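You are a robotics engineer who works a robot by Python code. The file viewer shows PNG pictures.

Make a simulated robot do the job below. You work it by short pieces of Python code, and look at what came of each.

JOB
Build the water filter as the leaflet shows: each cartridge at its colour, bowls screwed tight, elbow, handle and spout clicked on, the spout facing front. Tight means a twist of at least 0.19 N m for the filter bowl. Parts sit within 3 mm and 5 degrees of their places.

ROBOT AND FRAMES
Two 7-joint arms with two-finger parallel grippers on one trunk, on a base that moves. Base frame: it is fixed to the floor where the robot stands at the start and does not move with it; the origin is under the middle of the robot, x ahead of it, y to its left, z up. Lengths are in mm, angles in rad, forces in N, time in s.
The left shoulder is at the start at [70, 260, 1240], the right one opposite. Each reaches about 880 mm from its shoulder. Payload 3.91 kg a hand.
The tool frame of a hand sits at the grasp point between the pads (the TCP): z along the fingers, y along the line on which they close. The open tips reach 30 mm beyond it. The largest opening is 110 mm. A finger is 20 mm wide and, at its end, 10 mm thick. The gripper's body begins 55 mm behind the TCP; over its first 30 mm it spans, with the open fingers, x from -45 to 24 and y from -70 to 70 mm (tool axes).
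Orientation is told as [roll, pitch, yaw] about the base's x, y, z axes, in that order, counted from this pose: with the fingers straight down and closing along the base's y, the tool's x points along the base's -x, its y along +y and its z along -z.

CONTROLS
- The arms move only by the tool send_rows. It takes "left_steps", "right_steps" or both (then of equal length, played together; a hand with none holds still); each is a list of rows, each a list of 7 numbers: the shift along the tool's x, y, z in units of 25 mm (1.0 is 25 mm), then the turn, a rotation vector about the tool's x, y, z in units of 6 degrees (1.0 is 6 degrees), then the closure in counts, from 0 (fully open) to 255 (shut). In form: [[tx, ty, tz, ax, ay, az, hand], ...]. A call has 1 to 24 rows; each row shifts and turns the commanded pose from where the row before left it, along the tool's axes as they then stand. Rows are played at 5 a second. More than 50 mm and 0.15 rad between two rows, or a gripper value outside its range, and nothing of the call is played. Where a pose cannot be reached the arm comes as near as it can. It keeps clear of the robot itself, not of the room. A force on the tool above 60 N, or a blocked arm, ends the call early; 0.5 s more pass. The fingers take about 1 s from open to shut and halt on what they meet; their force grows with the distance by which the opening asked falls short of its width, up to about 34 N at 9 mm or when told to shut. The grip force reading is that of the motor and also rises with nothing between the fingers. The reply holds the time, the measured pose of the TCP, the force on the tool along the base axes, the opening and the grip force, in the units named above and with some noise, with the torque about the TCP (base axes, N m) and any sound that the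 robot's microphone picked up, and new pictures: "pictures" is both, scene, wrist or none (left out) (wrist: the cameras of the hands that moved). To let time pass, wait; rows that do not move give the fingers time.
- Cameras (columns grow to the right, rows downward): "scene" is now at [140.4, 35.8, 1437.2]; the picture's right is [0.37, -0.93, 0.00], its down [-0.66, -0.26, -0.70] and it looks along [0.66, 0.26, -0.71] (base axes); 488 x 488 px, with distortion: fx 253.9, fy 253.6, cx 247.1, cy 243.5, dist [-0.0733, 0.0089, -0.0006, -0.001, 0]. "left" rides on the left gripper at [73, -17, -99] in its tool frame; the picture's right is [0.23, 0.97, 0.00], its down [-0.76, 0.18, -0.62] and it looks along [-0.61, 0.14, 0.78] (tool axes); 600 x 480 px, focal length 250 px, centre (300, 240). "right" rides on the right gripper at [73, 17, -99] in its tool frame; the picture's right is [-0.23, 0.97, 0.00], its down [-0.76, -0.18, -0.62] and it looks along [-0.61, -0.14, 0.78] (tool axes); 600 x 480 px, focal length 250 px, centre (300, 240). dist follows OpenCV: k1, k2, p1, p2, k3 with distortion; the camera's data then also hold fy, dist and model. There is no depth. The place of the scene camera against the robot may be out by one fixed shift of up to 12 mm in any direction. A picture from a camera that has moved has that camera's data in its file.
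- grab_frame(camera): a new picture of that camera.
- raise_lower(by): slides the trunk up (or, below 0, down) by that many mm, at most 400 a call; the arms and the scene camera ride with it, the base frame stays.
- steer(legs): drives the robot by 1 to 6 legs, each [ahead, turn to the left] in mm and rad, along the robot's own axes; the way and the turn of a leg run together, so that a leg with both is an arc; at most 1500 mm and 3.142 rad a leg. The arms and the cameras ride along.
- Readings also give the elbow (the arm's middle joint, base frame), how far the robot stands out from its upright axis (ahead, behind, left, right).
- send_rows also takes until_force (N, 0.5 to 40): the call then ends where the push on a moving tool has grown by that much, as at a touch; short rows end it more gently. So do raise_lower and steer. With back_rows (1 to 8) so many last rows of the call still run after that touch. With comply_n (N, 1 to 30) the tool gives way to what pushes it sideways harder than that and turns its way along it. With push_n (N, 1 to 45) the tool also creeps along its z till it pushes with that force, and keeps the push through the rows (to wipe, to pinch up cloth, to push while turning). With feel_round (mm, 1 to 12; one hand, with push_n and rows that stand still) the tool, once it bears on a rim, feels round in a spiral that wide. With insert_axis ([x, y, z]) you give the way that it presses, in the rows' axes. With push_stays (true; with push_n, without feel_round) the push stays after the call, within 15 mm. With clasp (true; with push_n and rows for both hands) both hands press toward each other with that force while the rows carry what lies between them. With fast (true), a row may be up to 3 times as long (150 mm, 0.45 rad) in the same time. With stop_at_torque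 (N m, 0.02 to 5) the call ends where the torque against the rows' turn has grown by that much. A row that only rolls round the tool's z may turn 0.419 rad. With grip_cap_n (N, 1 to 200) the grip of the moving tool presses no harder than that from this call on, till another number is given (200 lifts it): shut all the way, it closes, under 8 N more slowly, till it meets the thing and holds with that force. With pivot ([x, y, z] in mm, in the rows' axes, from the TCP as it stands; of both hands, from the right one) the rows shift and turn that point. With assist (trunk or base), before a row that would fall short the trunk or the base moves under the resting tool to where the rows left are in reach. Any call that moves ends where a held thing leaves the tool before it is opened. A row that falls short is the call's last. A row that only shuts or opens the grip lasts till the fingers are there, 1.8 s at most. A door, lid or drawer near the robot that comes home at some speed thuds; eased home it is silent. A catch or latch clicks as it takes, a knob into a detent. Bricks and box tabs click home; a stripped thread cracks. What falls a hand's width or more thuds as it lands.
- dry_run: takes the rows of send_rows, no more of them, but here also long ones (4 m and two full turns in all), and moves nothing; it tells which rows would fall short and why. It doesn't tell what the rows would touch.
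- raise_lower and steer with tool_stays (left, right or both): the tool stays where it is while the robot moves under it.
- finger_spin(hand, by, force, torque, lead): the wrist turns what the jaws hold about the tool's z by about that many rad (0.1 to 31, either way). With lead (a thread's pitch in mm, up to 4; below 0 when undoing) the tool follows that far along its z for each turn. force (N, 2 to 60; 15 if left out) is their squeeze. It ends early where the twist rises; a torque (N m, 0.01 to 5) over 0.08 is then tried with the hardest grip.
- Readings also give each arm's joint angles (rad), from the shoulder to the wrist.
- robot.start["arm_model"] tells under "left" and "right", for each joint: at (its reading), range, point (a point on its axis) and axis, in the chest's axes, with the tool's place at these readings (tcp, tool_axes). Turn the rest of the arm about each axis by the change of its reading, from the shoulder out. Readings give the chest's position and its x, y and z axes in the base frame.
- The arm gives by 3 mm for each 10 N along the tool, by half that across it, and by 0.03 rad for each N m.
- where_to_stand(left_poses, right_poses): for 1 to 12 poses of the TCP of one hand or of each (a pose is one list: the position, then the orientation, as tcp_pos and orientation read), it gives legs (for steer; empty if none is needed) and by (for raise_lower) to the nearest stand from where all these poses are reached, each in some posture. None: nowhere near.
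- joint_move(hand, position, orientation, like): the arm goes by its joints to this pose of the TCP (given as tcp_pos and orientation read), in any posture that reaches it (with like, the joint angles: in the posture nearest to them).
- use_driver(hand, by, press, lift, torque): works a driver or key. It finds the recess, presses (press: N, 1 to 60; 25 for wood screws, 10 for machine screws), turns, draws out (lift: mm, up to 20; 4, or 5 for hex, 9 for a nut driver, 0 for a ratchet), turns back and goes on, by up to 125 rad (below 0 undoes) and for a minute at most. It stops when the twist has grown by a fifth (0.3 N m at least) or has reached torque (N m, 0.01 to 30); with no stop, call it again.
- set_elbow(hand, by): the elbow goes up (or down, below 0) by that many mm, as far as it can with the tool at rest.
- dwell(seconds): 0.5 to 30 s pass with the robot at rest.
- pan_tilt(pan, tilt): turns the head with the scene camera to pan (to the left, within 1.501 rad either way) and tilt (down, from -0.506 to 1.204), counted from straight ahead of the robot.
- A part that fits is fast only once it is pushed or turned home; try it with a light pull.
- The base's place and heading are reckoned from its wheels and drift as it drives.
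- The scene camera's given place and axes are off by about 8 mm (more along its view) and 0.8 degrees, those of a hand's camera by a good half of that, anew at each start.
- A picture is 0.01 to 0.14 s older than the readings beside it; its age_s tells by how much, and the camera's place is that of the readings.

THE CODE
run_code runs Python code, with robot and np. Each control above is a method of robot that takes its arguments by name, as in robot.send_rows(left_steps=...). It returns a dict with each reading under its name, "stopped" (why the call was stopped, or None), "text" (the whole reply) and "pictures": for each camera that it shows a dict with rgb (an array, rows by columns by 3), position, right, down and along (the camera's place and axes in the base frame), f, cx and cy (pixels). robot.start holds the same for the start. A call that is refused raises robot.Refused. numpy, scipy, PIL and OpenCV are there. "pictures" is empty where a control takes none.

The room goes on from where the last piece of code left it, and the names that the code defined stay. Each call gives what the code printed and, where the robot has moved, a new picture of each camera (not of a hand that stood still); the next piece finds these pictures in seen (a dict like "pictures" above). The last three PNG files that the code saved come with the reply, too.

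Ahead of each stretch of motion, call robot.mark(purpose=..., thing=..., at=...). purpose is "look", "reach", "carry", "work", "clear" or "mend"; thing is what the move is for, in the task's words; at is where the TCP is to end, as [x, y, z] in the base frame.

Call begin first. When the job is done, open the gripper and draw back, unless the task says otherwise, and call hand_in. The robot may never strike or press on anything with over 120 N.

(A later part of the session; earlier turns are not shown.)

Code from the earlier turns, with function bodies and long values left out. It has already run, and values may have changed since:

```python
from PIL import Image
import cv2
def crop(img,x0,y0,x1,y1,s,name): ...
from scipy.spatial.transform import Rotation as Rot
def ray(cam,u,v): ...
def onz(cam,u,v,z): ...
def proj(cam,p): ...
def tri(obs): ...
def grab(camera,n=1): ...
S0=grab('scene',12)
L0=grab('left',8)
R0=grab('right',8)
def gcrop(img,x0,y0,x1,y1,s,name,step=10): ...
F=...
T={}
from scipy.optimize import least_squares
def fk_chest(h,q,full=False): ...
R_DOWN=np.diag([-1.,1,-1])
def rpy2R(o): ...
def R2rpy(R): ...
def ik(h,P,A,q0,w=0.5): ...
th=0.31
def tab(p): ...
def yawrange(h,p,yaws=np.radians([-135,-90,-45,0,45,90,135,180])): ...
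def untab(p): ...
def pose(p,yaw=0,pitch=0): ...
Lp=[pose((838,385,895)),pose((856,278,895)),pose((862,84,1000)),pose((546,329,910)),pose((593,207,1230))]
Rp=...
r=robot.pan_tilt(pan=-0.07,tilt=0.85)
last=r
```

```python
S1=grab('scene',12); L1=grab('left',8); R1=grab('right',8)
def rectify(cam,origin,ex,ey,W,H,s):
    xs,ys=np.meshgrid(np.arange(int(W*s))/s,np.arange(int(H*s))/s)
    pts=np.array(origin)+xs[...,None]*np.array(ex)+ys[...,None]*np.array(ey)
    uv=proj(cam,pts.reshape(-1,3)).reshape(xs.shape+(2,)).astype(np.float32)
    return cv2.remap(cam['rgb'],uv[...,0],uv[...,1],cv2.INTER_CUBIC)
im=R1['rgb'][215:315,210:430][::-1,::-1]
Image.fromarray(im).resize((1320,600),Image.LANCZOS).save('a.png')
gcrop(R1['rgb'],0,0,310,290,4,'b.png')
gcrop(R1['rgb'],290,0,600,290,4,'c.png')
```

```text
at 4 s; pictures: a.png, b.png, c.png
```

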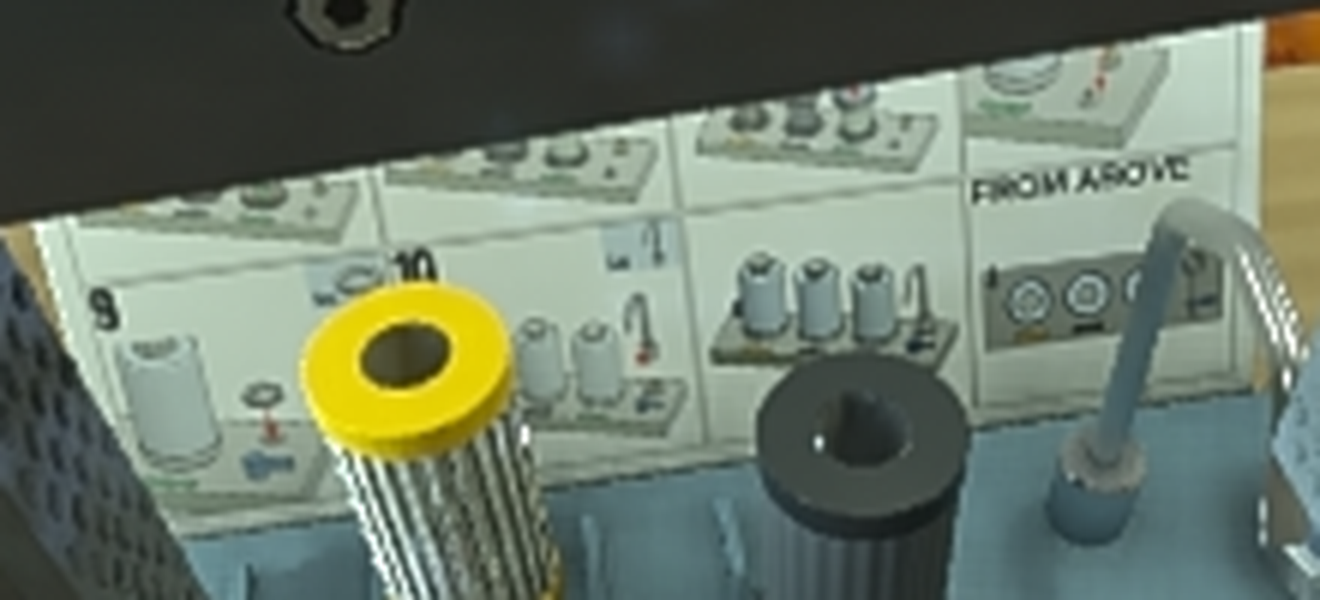

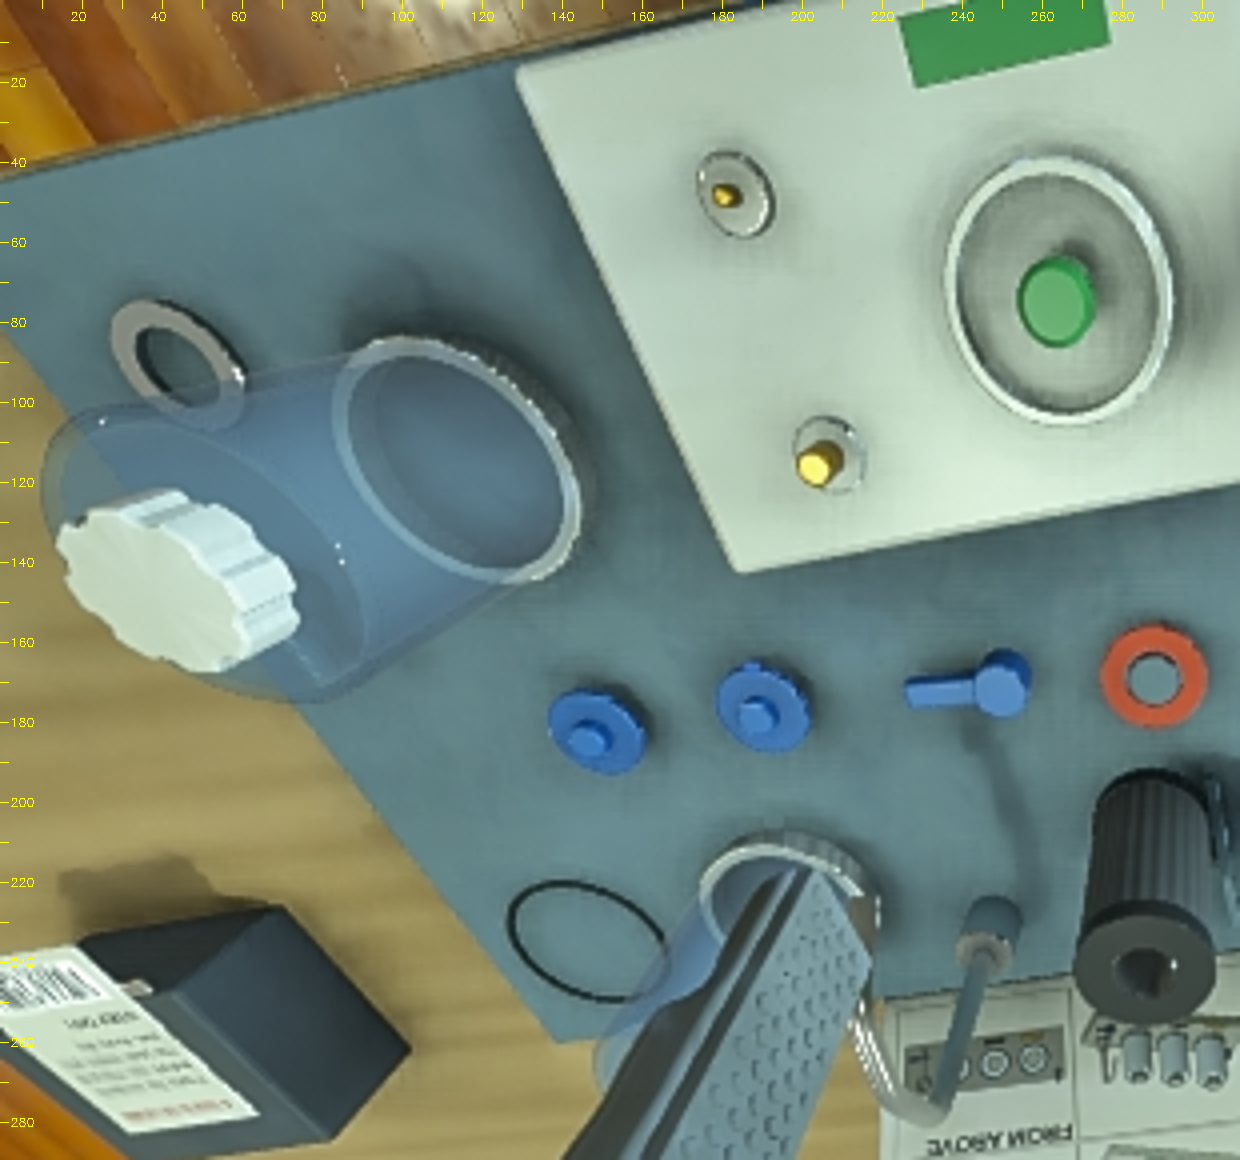

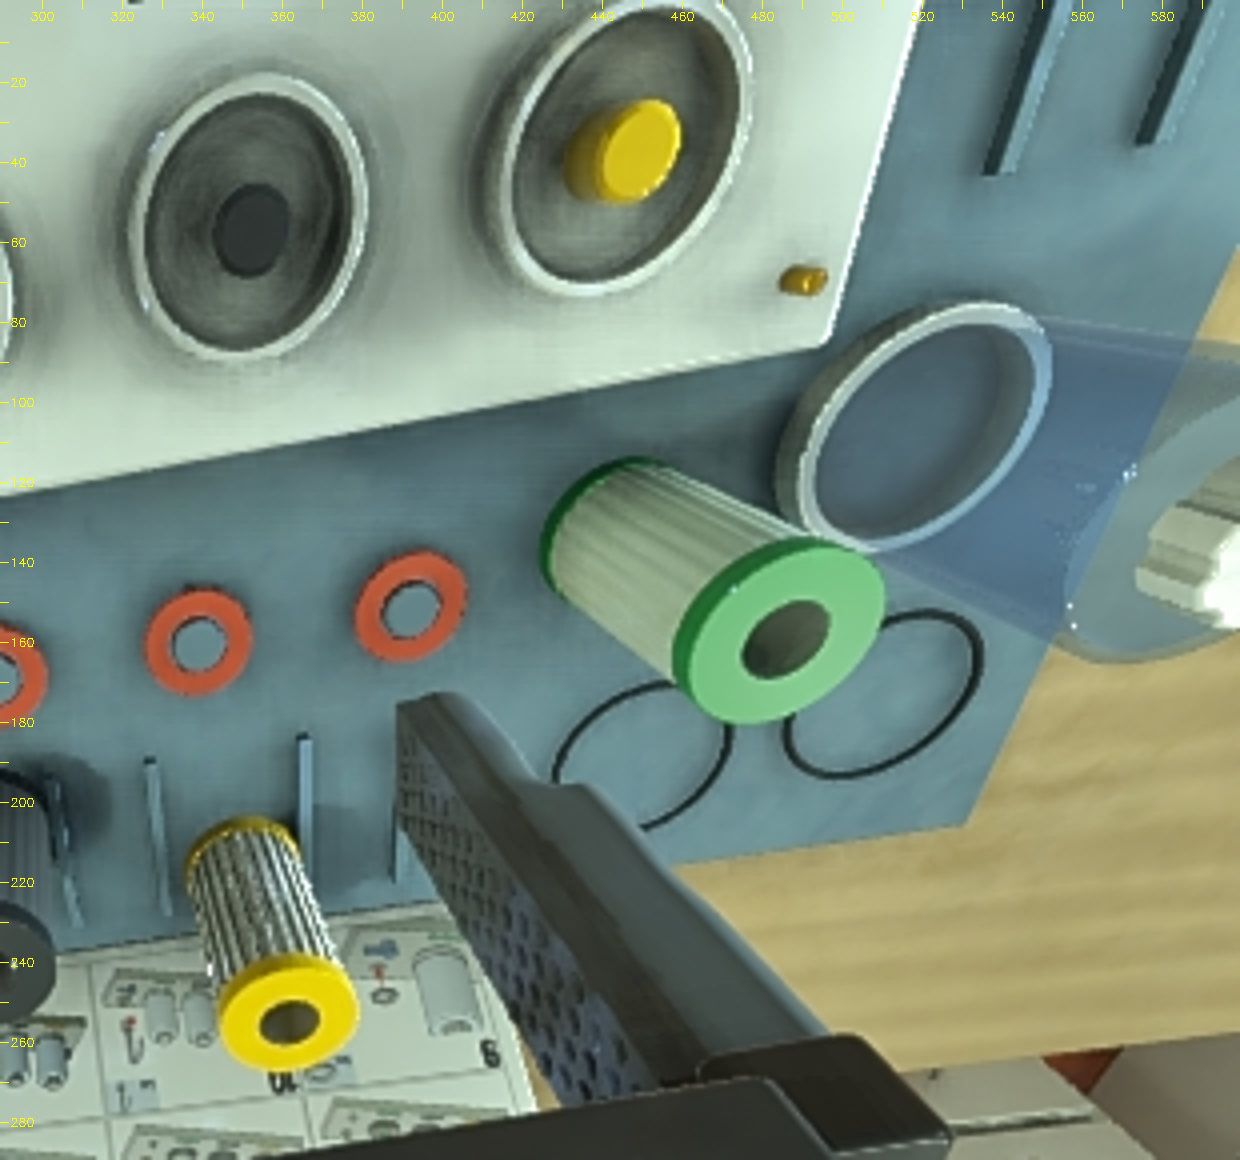

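```python
from scipy.spatial.transform import Slerp
from scipy.interpolate import CubicSpline, PchipInterpolator
def Rz(a): return Rot.from_euler('z',a).as_matrix()
def Rx(a): return Rot.from_euler('x',a).as_matrix()
def Ry(a): return Rot.from_euler('y',a).as_matrix()
def TR(yaw=0,pitch=0,roll=0):
    # table-frame attitude: yaw about the vertical, then lean: pitch>0 fingers point away from robot, roll>0 fingers point left
    return Rz(th)@Rx(roll)@Ry(-pitch)@Rz(yaw)@R_DOWN
CAMOFF={'left':np.array([73.,-17,-99]),'right':np.array([73.,17,-99])}
GRIP={'left':0,'right':0}
def meas(r,h): return np.array(r[h+'_tcp_pos'],float),rpy2R(r[h+'_orientation'])
def dense(p0,R0_,wps,blend=40):
    # polyline with rounded corners; attitude follows the same parameter
    P=[np.array(p0,float)]+[np.array(w[0],float) for w in wps]; Rs=[R0_]+[w[1] for w in wps]
    L=[max(np.linalg.norm(P[i+1]-P[i]),330*Rot.from_matrix(Rs[i].T@Rs[i+1]).magnitude(),1e-3) for i in range(len(P)-1)]
    s=np.r_[0,np.cumsum(L)]; sl=Slerp(s,Rot.from_matrix(np.array(Rs))); P=np.array(P)
    lin=lambda t: np.array([np.interp(t,s,P[:,k]) for k in range(3)])
    def f(t):
        for i in range(1,len(s)-1):
            b=min(blend,L[i-1]*.5,L[i]*.5)
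            if abs(t-s[i])<b:
                a=(t-s[i]+b)/(2*b); A,B=lin(s[i]-b),lin(s[i]+b)
                pp=(1-a)**2*A+2*a*(1-a)*P[i]+a*a*B
                ra,rb,rc=sl(s[i]-b),sl(s[i]),sl(min(s[i]+b,s[-1]))
                r1=Slerp([0,1],Rot.concatenate([ra,rb]))(a); r2=Slerp([0,1],Rot.concatenate([rb,rc]))(a)
                return pp,Slerp([0,1],Rot.concatenate([r1,r2]))(a).as_matrix()
        return lin(t),sl(min(t,s[-1])).as_matrix()
    return f,s[-1]
def profile(Ltot,step,n=None):
    if n is None: n=max(1,int(np.ceil(Ltot/step+(1.0 if Ltot>step*.6 else 0))))
    w=np.ones(n)
    if n>=3: w[0]=w[-1]=.5
    return np.cumsum(w)/w.sum()*Ltot
def plan(h,wps,grip=None,step=44,blend=40,start=None,n=None,gfrom=0.0):
    p,R=start if start is not None else CMD[h]
    f,Lt=dense(p,R,wps,blend); ts=profile(Lt,step,n); rows=[]; poses=[]
    g0=GRIP[h]; g1=g0 if grip is None else grip
    for i,t in enumerate(ts):
        q,Q=f(t)
        g=g1 if t/Lt>=gfrom else g0
        rows.append([*map(float,R.T@(q-p)/25),*map(float,Rot.from_matrix(R.T@Q).as_rotvec()/np.radians(6)),float(g)])
        p,R=q,Q; poses.append((q,Q))
    return rows,poses
def brief(r,hs=('left','right')):
    print('t',r['clock'],'stopped:',r['stopped'])
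    for h in hs:
        p,R=meas(r,h); print(h,'tab',np.round(tab(p),1),'rpy',r[h+'_orientation'],'F',r[h+'_force'],'M',r[h+'_moment'],'w',r[h+'_width'],'g',r[h+'_grip_force'],'q',r[h+'_joint angles'])
    known=('clock','left_','right_','trunk','robot x','stands','chest','head')
    for l in r['text'].split('\n'):
        if not l.startswith(known): print('  >>',l)
def send(h,rows,poses=None,quiet=False,**kw):
    global last
    for i in range(0,len(rows),24):
        r=robot.send_rows(**{h+'_steps':rows[i:i+24]},**kw); last=r
        if r['stopped']: break
    GRIP[h]=rows[-1][6]
    if r['stopped'] or poses is None or kw.get('push_n') or kw.get('comply_n'): CMD[h]=meas(r,h)
    else: CMD[h]=poses[-1]
    if not quiet:
        brief(r,[h])
        if poses is not None:
            p,R=meas(r,h); print('  err',np.round(tab(p)-tab(poses[-1][0]),1),np.round(Rot.from_matrix(R@poses[-1][1].T).as_rotvec(),3))
    return r
def dry(h,rows):
    r=robot.dry_run(**{h+'_steps':rows[:24]}); print('dry',len(rows),r['text'])
def W(u,v,z): return untab([u,v,z])
CMD={h:meas(last,h) for h in ['left','right']}
print(tab(tri([(S0,204,119),(S1,176.5,112)])[0]))
Rl=TR(yaw=-0.15,pitch=np.radians(52))
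pl=W(665,0,1160)-Rl@CAMOFF['right']; print(tab(pl))
rows,poses=plan('right',[(pl,Rl)]); dry('right',rows)
c=[robot.grab_frame(camera='right')['pictures']['right'] for i in range(10)]
print(np.std([x['position'] for x in c],0),np.std([x['along'] for x in c],0))
```

```text
[1663.60845559  347.41603108  922.63080983]
[ 785.88763151  -27.718092   1153.92645709]
dry 8 every row is in reach
[0.00000000e+00 2.84217094e-14 2.27373675e-13] [1.11022302e-16 0.00000000e+00 1.11022302e-16]
at 4 s; pictures: scene
```

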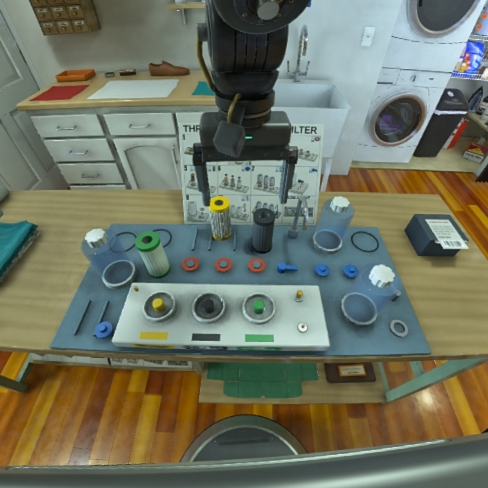

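```python
print({k:v for k,v in S1.items() if k!='rgb'})
gcrop(S1['rgb'],165,100,335,250,6,'a.png')
gcrop(S0['rgb'],190,110,335,220,6,'b.png')
gcrop(L1['rgb'],0,0,310,370,3,'c.png')
```

```text
{'position': array([ 310.8,  114.1, 1431.3]), 'right': array([ 2.928e-01, -9.562e-01,  3.000e-04]), 'down': array([-0.719 , -0.2204, -0.6591]), 'along': array([ 0.6303,  0.1928, -0.752 ]), 'f': 253.9, 'cx': 247.1, 'cy': 243.5, 'fy': 253.6, 'dist': array([-0.0733,  0.0089, -0.0006, -0.001 ,  0.    ]), 'model': 'radial', 'age_s': 0.133}
at 4 s; pictures: a.png, b.png, c.png
```

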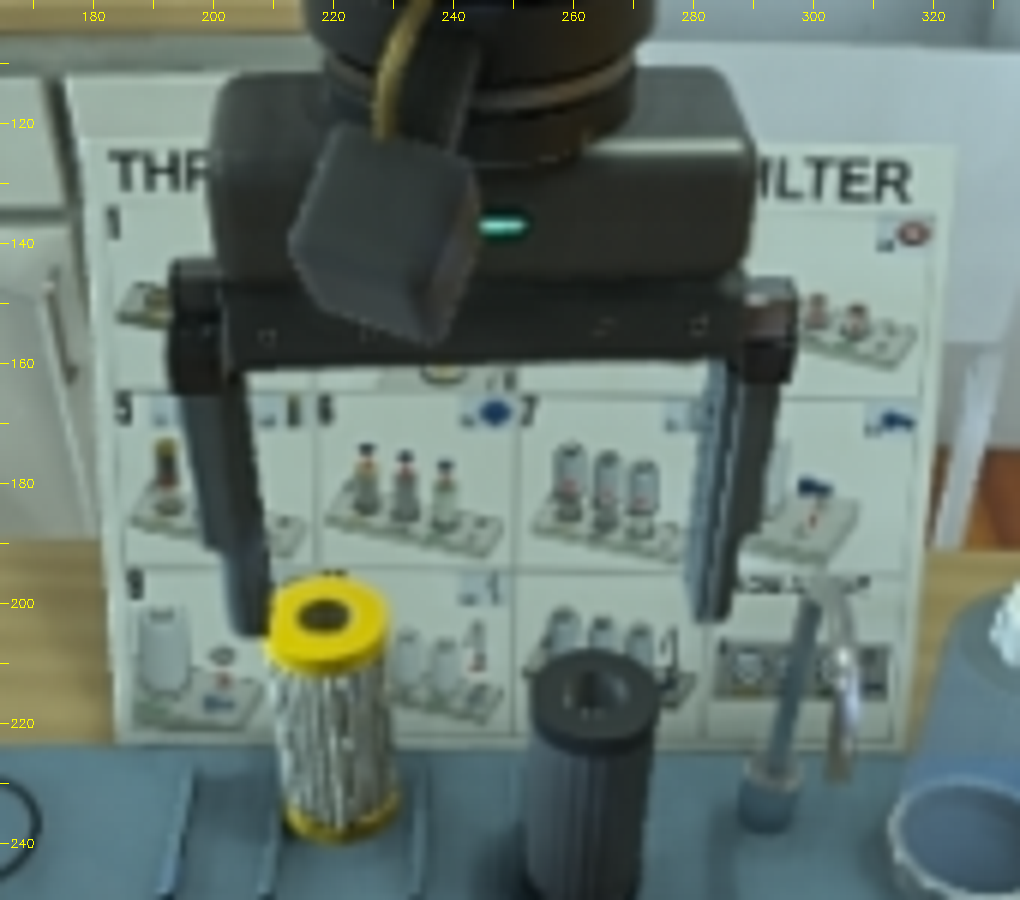

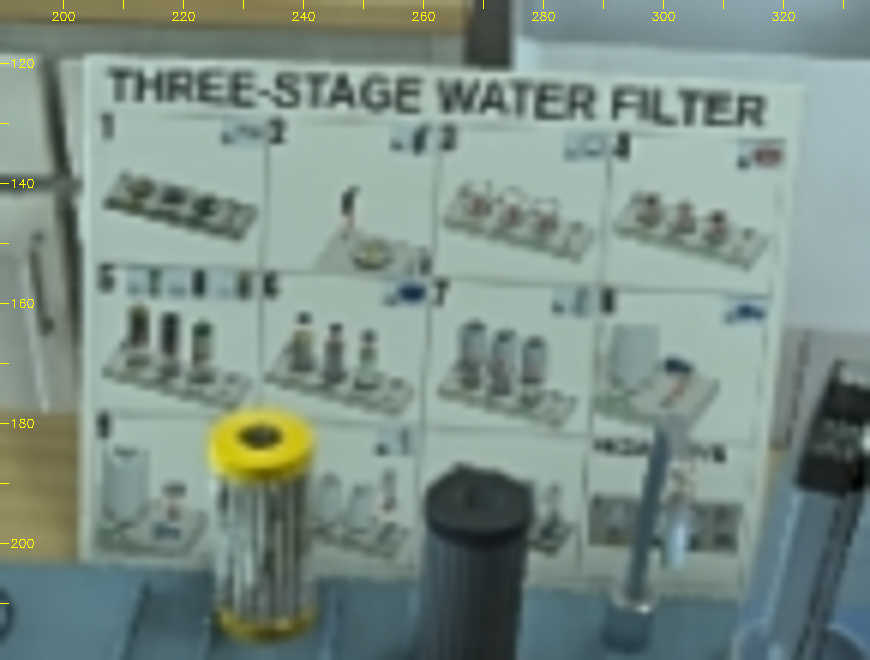

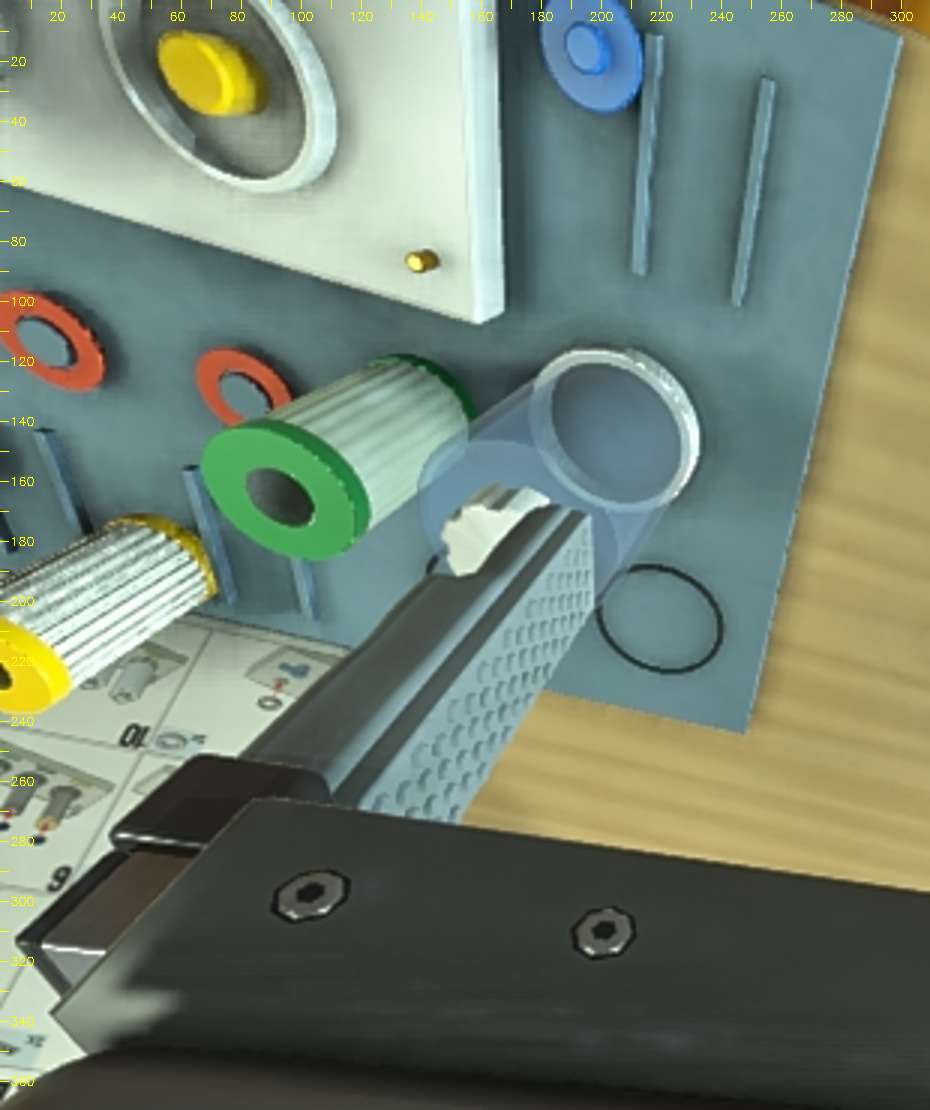

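```python
print(tab(tri([(S0,203.7,119),(S1,179,123)])[0]))
robot.mark(purpose='look',thing='leaflet',at=list(map(float,pl)))
r=send('right',rows,poses)
R2=grab('right',8)
im=R2['rgb'][0:300,100:500][::-1,::-1]
Image.fromarray(im).resize((1400,1050),Image.LANCZOS).save('a.png')
```

```text
[1069.84107324  203.26626219 1120.68916272]
t 6.5 stopped: None
right tab [ 788.   -28.1 1154.4] rpy [0.188, -0.896, 0.069] F [-0.1, 1.0, -0.4] M [-0.03, -0.01, 0.04] w 110.2 g 0.1 q [2.258, 0.023, -2.145, 1.967, -1.154, -0.405, -2.601]
  >> right joints allow a turn about the tool's z of: [5.585, -0.524]
  err [ 2.1 -0.4  0.5] [-0.    -0.003 -0.001]
at 6 s; pictures: scene, right, a.png
```

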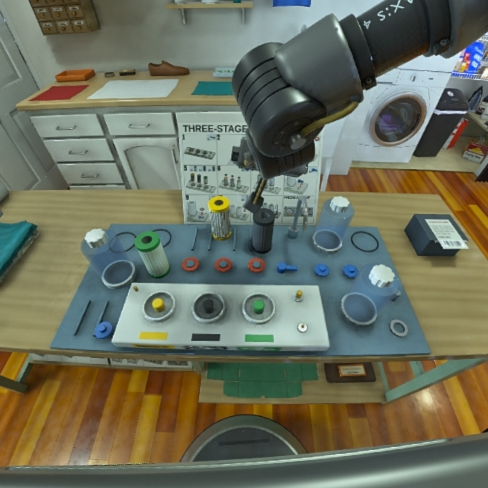

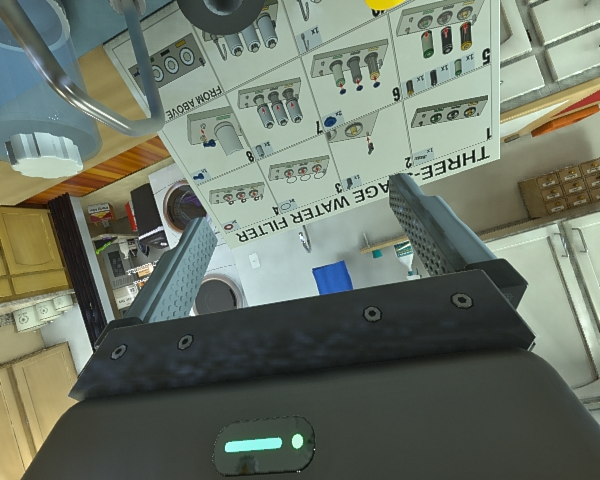

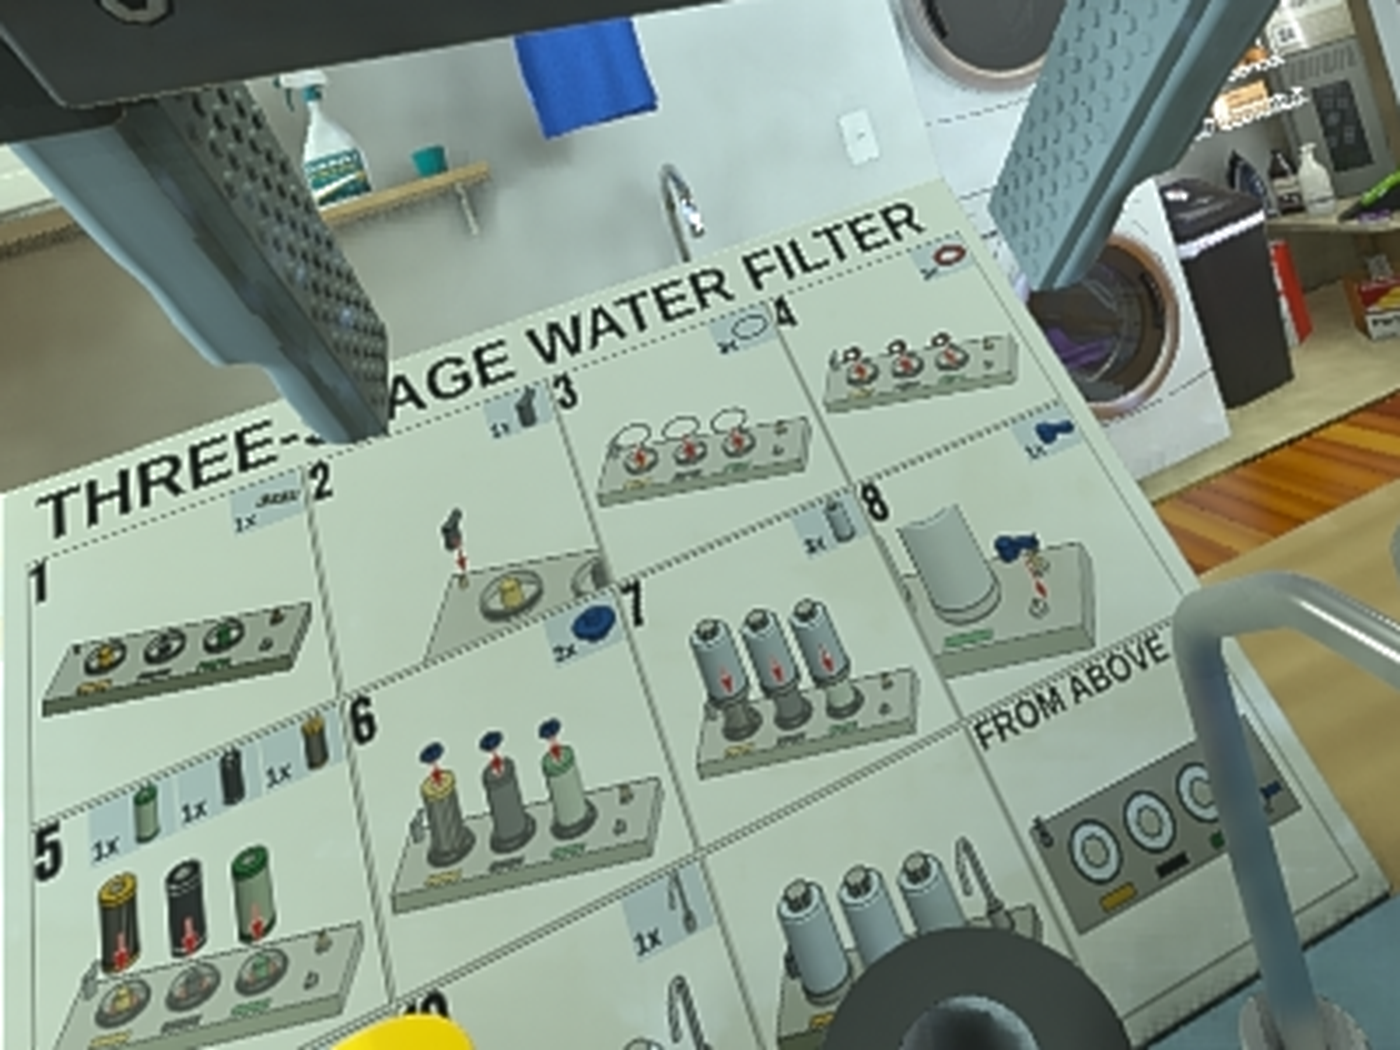

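```python
def px(X,Y): return (499-((X+.5)/3.5-.5), 299-((Y+.5)/3.5-.5))
src=np.float32([px(27,565),px(962,232),px(1372,880),px(392,1003)])
dst=np.float32([[20,20],[1300,20],[1300,920],[340,620]])
H=cv2.getPerspectiveTransform(src,dst)
im=cv2.warpPerspective(R2['rgb'],H,(1340,940),flags=cv2.INTER_LANCZOS4)
Image.fromarray(im).save('a.png')
Image.fromarray(im[640:930,970:1320]).resize((1050,870),Image.BICUBIC).save('b.png')
```

```text
at 6 s; pictures: a.png, b.png
```

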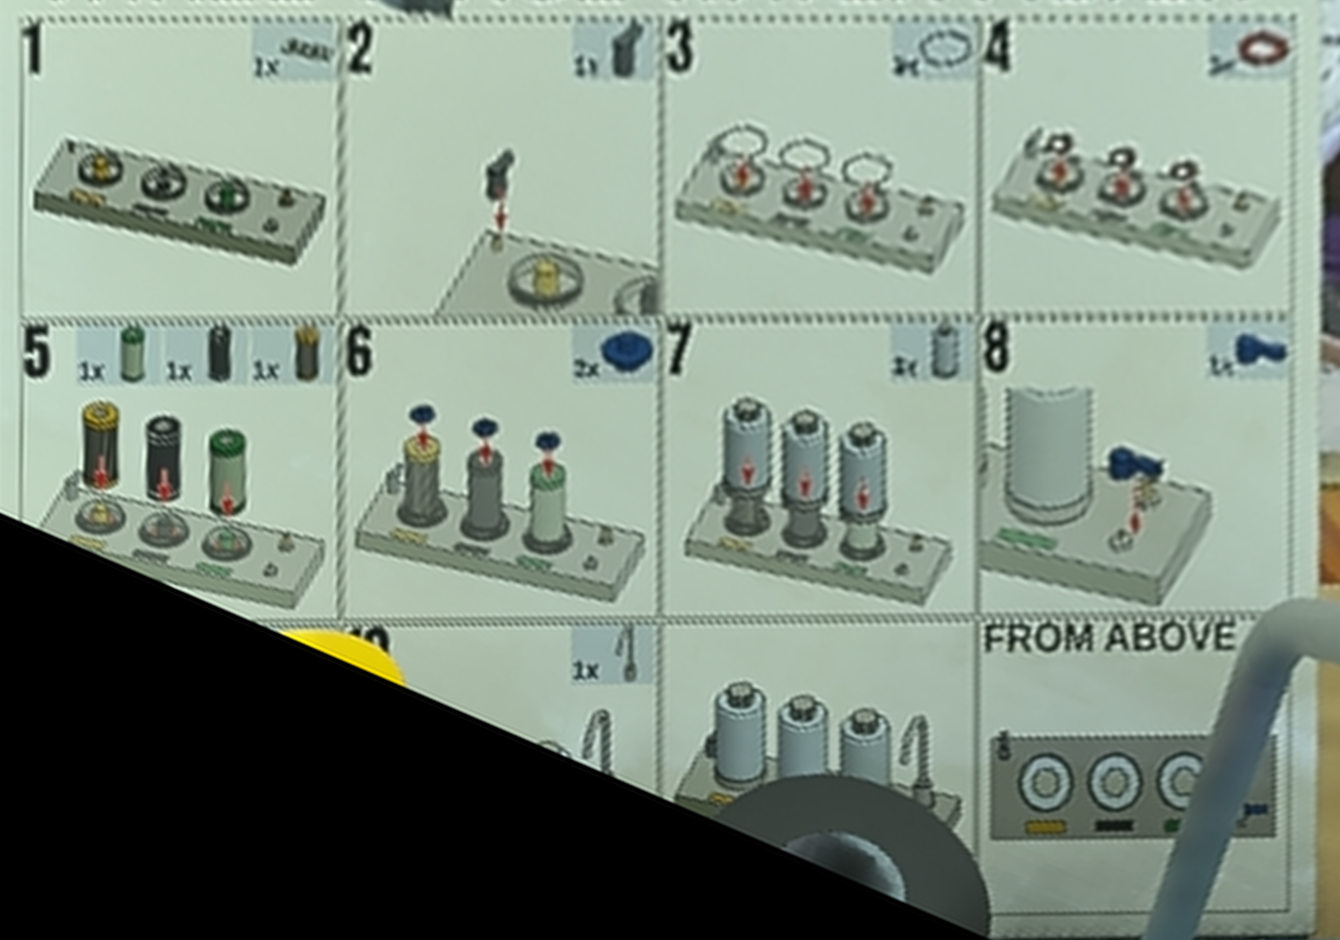

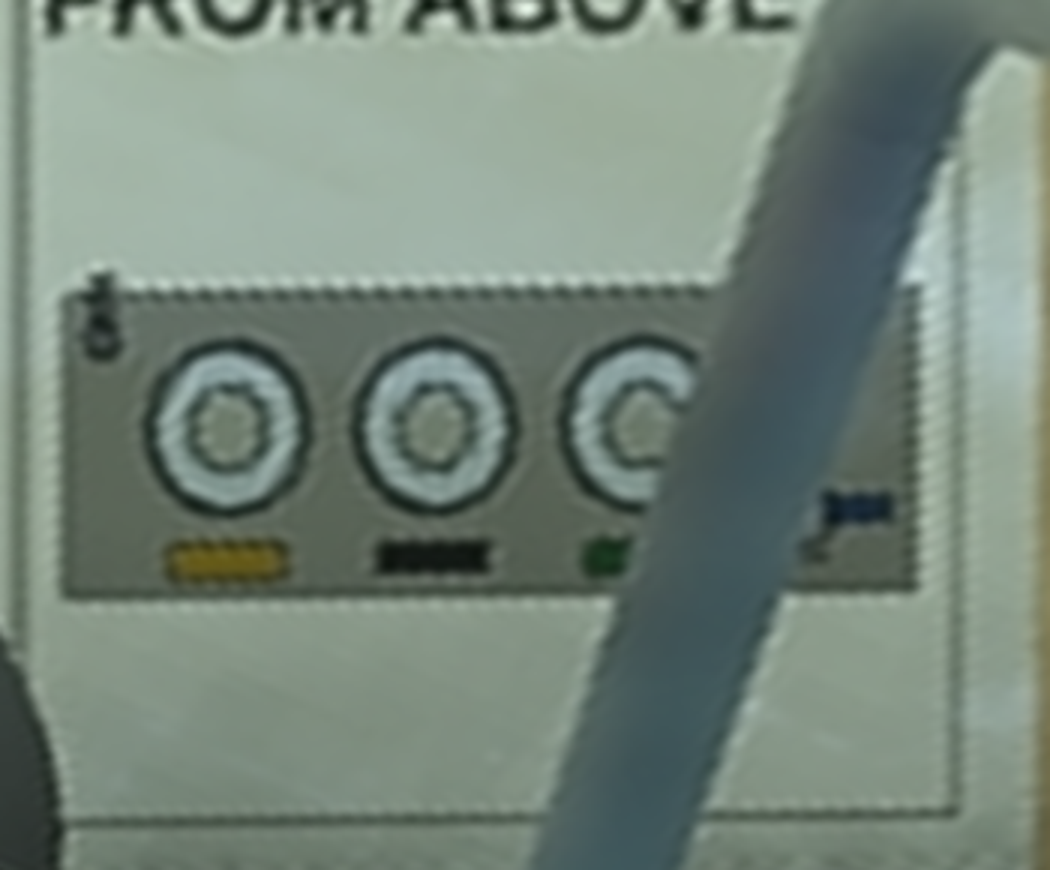

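```python
from scipy.ndimage import map_coordinates, gaussian_filter1d
VIEWS={}; OBS={}
def addview(name,cam,mount,epoch=1): VIEWS[name]=dict(cam=cam,mount=mount,epoch=epoch,d=np.zeros(6))
for n,c,m,e in [('S0',S0,'scene',0),('L0',L0,'left',0),('R0',R0,'right',0),('S1',S1,'scene',1),('L1',L1,'left',1),('R1',R1,'right',1)]: addview(n,c,m,e)
MOUNT={m:np.zeros(6) for m in ['scene','left','right']}; EP={0:np.zeros(3),1:np.zeros(3)}
RT=Rz(-th)
def cc(cam,mount,d=np.zeros(6),ep=np.zeros(3),M=None):
    # corrected camera in TABLE frame
    M=MOUNT[mount] if M is None else M
    A=np.array([cam['right'],cam['down'],cam['along']],float).T
    U,_,Vt=np.linalg.svd(A); A=U@Vt
    p=np.array(cam['position'],float)+A@M[:3]+d[:3]
    A=Rot.from_rotvec(d[3:]).as_matrix()@A@Rot.from_rotvec(M[3:]).as_matrix()
    E=Rz(ep[2]); p=RT@(E@p+[ep[0],ep[1],0]); A=RT@E@A
    c=dict(cam); c.update(position=p,right=A[:,0],down=A[:,1],along=A[:,2]); return c
def V(name): v=VIEWS[name]; return cc(v['cam'],v['mount'],v['d'],EP[v['epoch']])
nm={id(S0):'S0',id(L0):'L0',id(R0):'R0'}
for k,o in F.items():
    for c,u,v in o: OBS[(nm[id(c)],k)]=(u,v,0.7)
for k,uv in dict(base_FR=(128.3,16.5),base_BR=(183.7,142.7),base_BL=(497,85.5),gpeg=(263.5,75),kpeg=(352.3,57),ypeg=(449.3,37),spoutpeg=(204,115.8),handlepeg=(179.5,48.5),gcart=(486,159.3),ycart=(361.7,255),red1=(392.3,151),red2=(339,160),cap2=(188.5,178),ring=(43.5,90.5),bowlR_top=(38,148)).items(): OBS[('R1',k)]=(*uv,0.7)
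for k,uv in dict(base_BL=(158.7,107.3),ypeg=(65.5,23),elbowpeg=(138.5,86.3),gcart=(93,165),mat_FL=(300.5,12),red2=(15,113),cap1=(194.3,15.7),ycart=None).items():
    if uv: OBS[('L1',k)]=(*uv,0.7)
for k,uv in dict(ycart=(218.7,202),mat_FL=(50,349),mat_FR=(431.5,354.3),base_FL=(112,342.5),base_FR=(329.5,346.5),gcart=(147.3,239.3),red1=(190.5,264),red2=(223.5,264.7)).items(): OBS[('S1',k)]=(*uv,1.2)
PT={k:tab(v) for k,v in T.items()}
SAMEZ=[['base_FL','base_FR','base_BL','base_BR'],['ypeg','kpeg','gpeg'],['mat_FL','mat_FR'],['red1','red2','red3'],['ylab','klab','glab'],['ysock','ksock','gsock'],['gcart','ycart','kcart'],['or1','or2','or3']]
def BA(verbose=True):
    names=[k for k in PT if sum(1 for (v,f) in OBS if f==k)>=2]
    vs=[v for v in VIEWS if any(a==v for a,f in OBS)]; ms=list(MOUNT); eps=[e for e in EP if e!=1]
    x0=np.concatenate([PT[k] for k in names]+[MOUNT[m]*[1,1,1,1e3,1e3,1e3] for m in ms]+[VIEWS[v]['d']*[1,1,1,1e3,1e3,1e3] for v in vs]+[EP[e]*[1,1,1e3] for e in eps])
    ix={k:i for i,k in enumerate(names)}; sc=np.array([1,1,1,1e-3,1e-3,1e-3])
    byv={v:[(ix[f],o,f) for (a,f),o in OBS.items() if a==v and f in ix] for v in vs}
    def un(x):
        n=len(names)*3; P=x[:n].reshape(-1,3); M={m:x[n+6*i:n+6*i+6]*sc for i,m in enumerate(ms)}; n+=18
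        D={v:x[n+6*i:n+6*i+6]*sc for i,v in enumerate(vs)}; n+=6*len(vs)
        E={1:np.zeros(3)}; E.update({e:x[n+3*i:n+3*i+3]*[1,1,1e-3] for i,e in enumerate(eps)})
        return P,M,D,E
    def res(x,det=False):
        P,M,D,E=un(x); out=[]; dd={}
        for v in vs:
            w=VIEWS[v]; c=cc(w['cam'],w['mount'],D[v],E[w['epoch']],M[w['mount']])
            if byv[v]:
                o=np.array([b[1] for b in byv[v]]); e=np.atleast_2d(proj(c,P[[b[0] for b in byv[v]]]))-o[:,:2]
                z=e/o[:,2:]; nz=np.linalg.norm(z,axis=1,keepdims=True)+1e-9
                out.append((z*np.sqrt(np.log1p((nz/2)**2))*2/nz).ravel()); dd[v]=(e,[b[2] for b in byv[v]])
            out.append(D[v]/([.5,.5,.5,.0015,.0015,.0015] if w['mount']!='scene' else [2,2,2,.003,.003,.003]))
        for m in ms: out.append(M[m]/([8,8,10,.012,.012,.012] if m=='scene' else [3,3,4,.006,.006,.006]))
        for e in eps: out.append(E[e]/[10,10,.02])
        for g in SAMEZ:
            z=np.array([P[ix[k],2] for k in g if k in ix])
            if len(z)>1: out.append((z-z.mean())/.15)
        for fn in EXTRA: out.append(fn(P,ix,M))
        return dd if det else np.concatenate(out)
    s=least_squares(res,x0,max_nfev=25); P,M,D,E=un(s.x)
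    for k in names: PT[k]=P[ix[k]].copy()
    MOUNT.update(M); EP.update(E)
    for v in vs: VIEWS[v]['d']=D[v]
    if verbose:
        sd=np.sqrt(np.diag(np.linalg.inv(s.jac.T@s.jac)))
        for m in ms: print(m,np.round(M[m][:3],1),np.round(M[m][3:],4))
        print('EP',{e:np.round(E[e],3) for e in eps})
        for v,(e,f) in res(s.x,True).items():
            n=np.linalg.norm(e,axis=1); print(v,len(n),'rms %.2f'%np.sqrt((n**2).mean()),'d',np.round(D[v][:3],1),np.round(D[v][3:]*1e3,1),[(f[i],round(n[i],1)) for i in np.where(n>1.0)[0]])
        if verbose>1:
            for k in names: print(k,np.round(PT[k],1),np.round(sd[3*ix[k]:3*ix[k]+3],1))
EXTRA=[]
BA(2)
```

```text
scene [ 2.8  2.8 -1.7] [ 0.0035 -0.0054 -0.0158]
left [0.6 0.9 0.7] [-0.0018  0.0004  0.0032]
right [ 1.1 -1.3 -2.2] [-0.002   0.0055  0.008 ]
EP {0: array([ 1.296,  1.744, -0.002])}
S0 21 rms 0.51 d [-1.6 -1.5  0.4] [-1.6  1.2 -0.2] [('base_BL', np.float64(1.2))]
L0 16 rms 0.35 d [0.1 0.1 0.1] [ 0.1 -0.5  0.3] []
R0 13 rms 0.41 d [0.  0.  0.2] [ 0.1 -0.3 -0.1] []
S1 8 rms 0.73 d [ 1.6  1.2 -0.5] [ 1.2 -1.6  1.1] [('mat_FR', np.float64(1.3))]
L1 7 rms 0.32 d [-0.1 -0.1 -0.1] [-0.   0.4 -0.4] []
R1 15 rms 0.69 d [-0.1  0.  -0.2] [ 0.4  0.2 -0.1] [('spoutpeg', np.float64(1.1)), ('cap2', np.float64(1.2)), ('bowlR_top', np.float64(1.9))]
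base_FL [515.1 294.1 902.1] [2.8 2.6 5. ]
base_BL [665.2 293.3 902.1] [3.3 2.5 5. ]
base_BR [ 661.3 -164.4  902.1] [3.6 4.6 5. ]
base_FR [ 513.6 -162.8  902.1] [3.1 4.4 5. ]
ypeg [597.8 207.7 925.1] [2.9 2.3 4.7]
kpeg [597.2  94.7 925.1] [2.9 2.6 4.7]
gpeg [596.2 -17.4 925.2] [3.  3.3 4.7]
spoutpeg [ 626.7 -110.4  926.7] [3.3 4.  5. ]
handlepeg [ 552.8 -110.8  916.8] [3. 4. 5.]
elbowpeg [642.7 274.4 915.1] [3.2 2.5 5.2]
mat_FL [511.2 456.4 860.1] [3.  3.4 5.6]
mat_FR [ 504.7 -407.2  860.1] [4.2 7.2 5.6]
gcart [729.1 247.6 989.6] [3.5 2.4 4.3]
ycart [867.   87.4 989.6] [5.  3.  4.3]
bowlL_top [ 705.8  350.  1024.5] [5.1 3.1 5.9]
bowlR_top [ 609.6 -258.4 1026.2] [3.4 5.3 4.2]
ring [ 562.2 -346.5  874.1] [3.6 6.4 5.7]
cap1 [551.8 334.6 889.3] [2.9 2.6 5.4]
cap2 [ 725.1 -191.   886.8] [4.2 5.  5.6]
red1 [742.3 163.4 878.2] [4.  2.6 5.4]
red2 [741.8  73.3 878.2] [4.  2.9 5.4]
at 6 s; pictures: none, as the robot has not moved
```

```python
def sample(cam,P):
    uv=proj(cam,P.reshape(-1,3)); im=cam['rgb'].astype(float)
    out=np.stack([map_coordinates(im[...,k],[uv[:,1],uv[:,0]],order=1,cval=np.nan) for k in range(3)],-1)
    return out.reshape(P.shape[:-1]+(3,))
def top(cam,c,half,s=None,size=400):
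    s=size/(2*half)
    return rectify(cam,[c[0]+half,c[1]+half,c[2]],[0,-1,0],[-1,0,0],2*half+1e-6,2*half+1e-6,s)[:size,:size].copy(),s
SC={'lum':lambda a:a.mean(-1),'dark':lambda a:-a.mean(-1),'red':lambda a:a[...,0]-a[...,1]/2-a[...,2]/2,'green':lambda a:a[...,1]-a[...,0]/2-a[...,2]/2,
    'blue':lambda a:a[...,2]-a[...,0],'yellow':lambda a:(a[...,0]+a[...,1])/2-a[...,2]}
def fitc(cam,c,r,span=3,sc='lum',mode='in',arc=None,fixr=False,it=2,tol=None):
    # mode in: inside has the higher score; out: outside higher; line: ridge; any: strongest colour edge
    c=np.array(c,float); pxmm=np.linalg.norm(c-cam['position'])/cam['f']
    an=np.linspace(0,2*np.pi,90,endpoint=False) if arc is None else np.concatenate([np.radians(np.arange(a,b,3.)) for a,b in arc])
    tol=tol or max(.35*pxmm,.15)
    for k in range(it):
        st=pxmm/5; rs=np.arange(r-span-2*pxmm,r+span+2*pxmm,st)
        P=c+np.stack([np.cos(an)[:,None]*rs,np.sin(an)[:,None]*rs,0*an[:,None]*rs],-1)
        a=sample(cam,P)
        if mode=='any': g=np.linalg.norm(gaussian_filter1d(a,3,axis=1,order=1,mode='nearest'),axis=-1)
        elif mode=='line': g=-gaussian_filter1d(SC[sc](a),max(4,.8/st),axis=1,order=2,mode='nearest',truncate=5)
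        else: g=gaussian_filter1d(SC[sc](a),3,axis=1,order=1,mode='nearest')*(-1 if mode=='in' else 1)
        g=np.nan_to_num(g,nan=-1); g[:,np.abs(rs-r)>span]=-1
        j=g.argmax(1); w=g.max(1); ok=(w>.3*np.percentile(w,75))&(w>0)
        jj=np.clip(j,1,len(rs)-2); I=np.arange(len(an)); den=g[I,jj-1]-2*g[I,jj]+g[I,jj+1]
        ok&=(g[I,jj-1]>-1)&(g[I,jj+1]>-1)
        rr=rs[jj]+st*np.clip(.5*(g[I,jj-1]-g[I,jj+1])/np.where(den==0,-1,den),-1,1)
        Q=(c[:2]+np.stack([np.cos(an)*rr,np.sin(an)*rr],-1))[ok]
        if len(Q)<8: return None
        f=lambda x: np.linalg.norm(Q-x[:2],axis=1)-(r if fixr else x[2])
        x=np.r_[c[:2],r]
        for fs in (3*tol,tol): x=least_squares(f,x,loss='cauchy',f_scale=fs).x
        e=f(x); c=np.r_[x[:2],c[2]]; r=r if fixr else x[2]; span=max(span*.6,1.2*pxmm)
    inl=np.abs(e)<1.5*tol
    return dict(c=c,r=r,frac=inl.sum()/len(an),rms=np.sqrt((e[inl]**2).mean()),Q=Q,inl=inl,cam=cam)
def tile(f,label='',size=240,half=None):
    half=half or f['r']*1.35+3; im,s=top(f['cam'],f['c'],half,size=size)
    for q,i in zip(f['Q'],f['inl']):
        cv2.circle(im,(int(round((f['c'][1]+half-q[1])*s)),int(round((f['c'][0]+half-q[0])*s))),1,(255,0,255) if i else (255,0,0),-1)
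    cv2.drawMarker(im,(size//2,size//2),(255,0,255),0,8); cv2.putText(im,label,(3,14),0,.45,(255,255,255),1); return im
def sheet(ims,name,n=5):
    ims=list(ims)
    while len(ims)%n and len(ims)>n: ims.append(np.zeros_like(ims[0]))
    Image.fromarray(np.vstack([np.hstack(ims[i:i+n]) for i in range(0,len(ims),n)])).save(name)
def topview(cam,u0,u1,v0,v1,z,s,name=None,step=10):
    im=rectify(cam,[u1,v1,z],[0,-1,0],[-1,0,0],v1-v0,u1-u0,s).copy()
    for v in np.arange(np.ceil(v0/step)*step,v1,step):
        X=int(round((v1-v)*s)); cv2.line(im,(X,0),(X,6),(255,255,0),1)
        if round(v/step)%2==0: cv2.putText(im,'%g'%v,(X-14,18),0,.38,(255,255,0),1)
    for u in np.arange(np.ceil(u0/step)*step,u1,step):
        Y=int(round((u1-u)*s)); cv2.line(im,(0,Y),(6,Y),(255,255,0),1)
        if round(u/step)%2==0: cv2.putText(im,'%g'%u,(8,Y+4),0,.38,(255,255,0),1)
    if name: Image.fromarray(im).save(name)
    return im
topview(V('R1'),500,920,-420,460,860,1.6,'a.png',20)
topview(V('R1'),500,680,-180,310,902,2.8,'b.png')
topview(V('L0'),500,680,-180,310,902,2.8,'c.png')
```

```text
at 6 s; pictures: a.png, b.png, c.png
```

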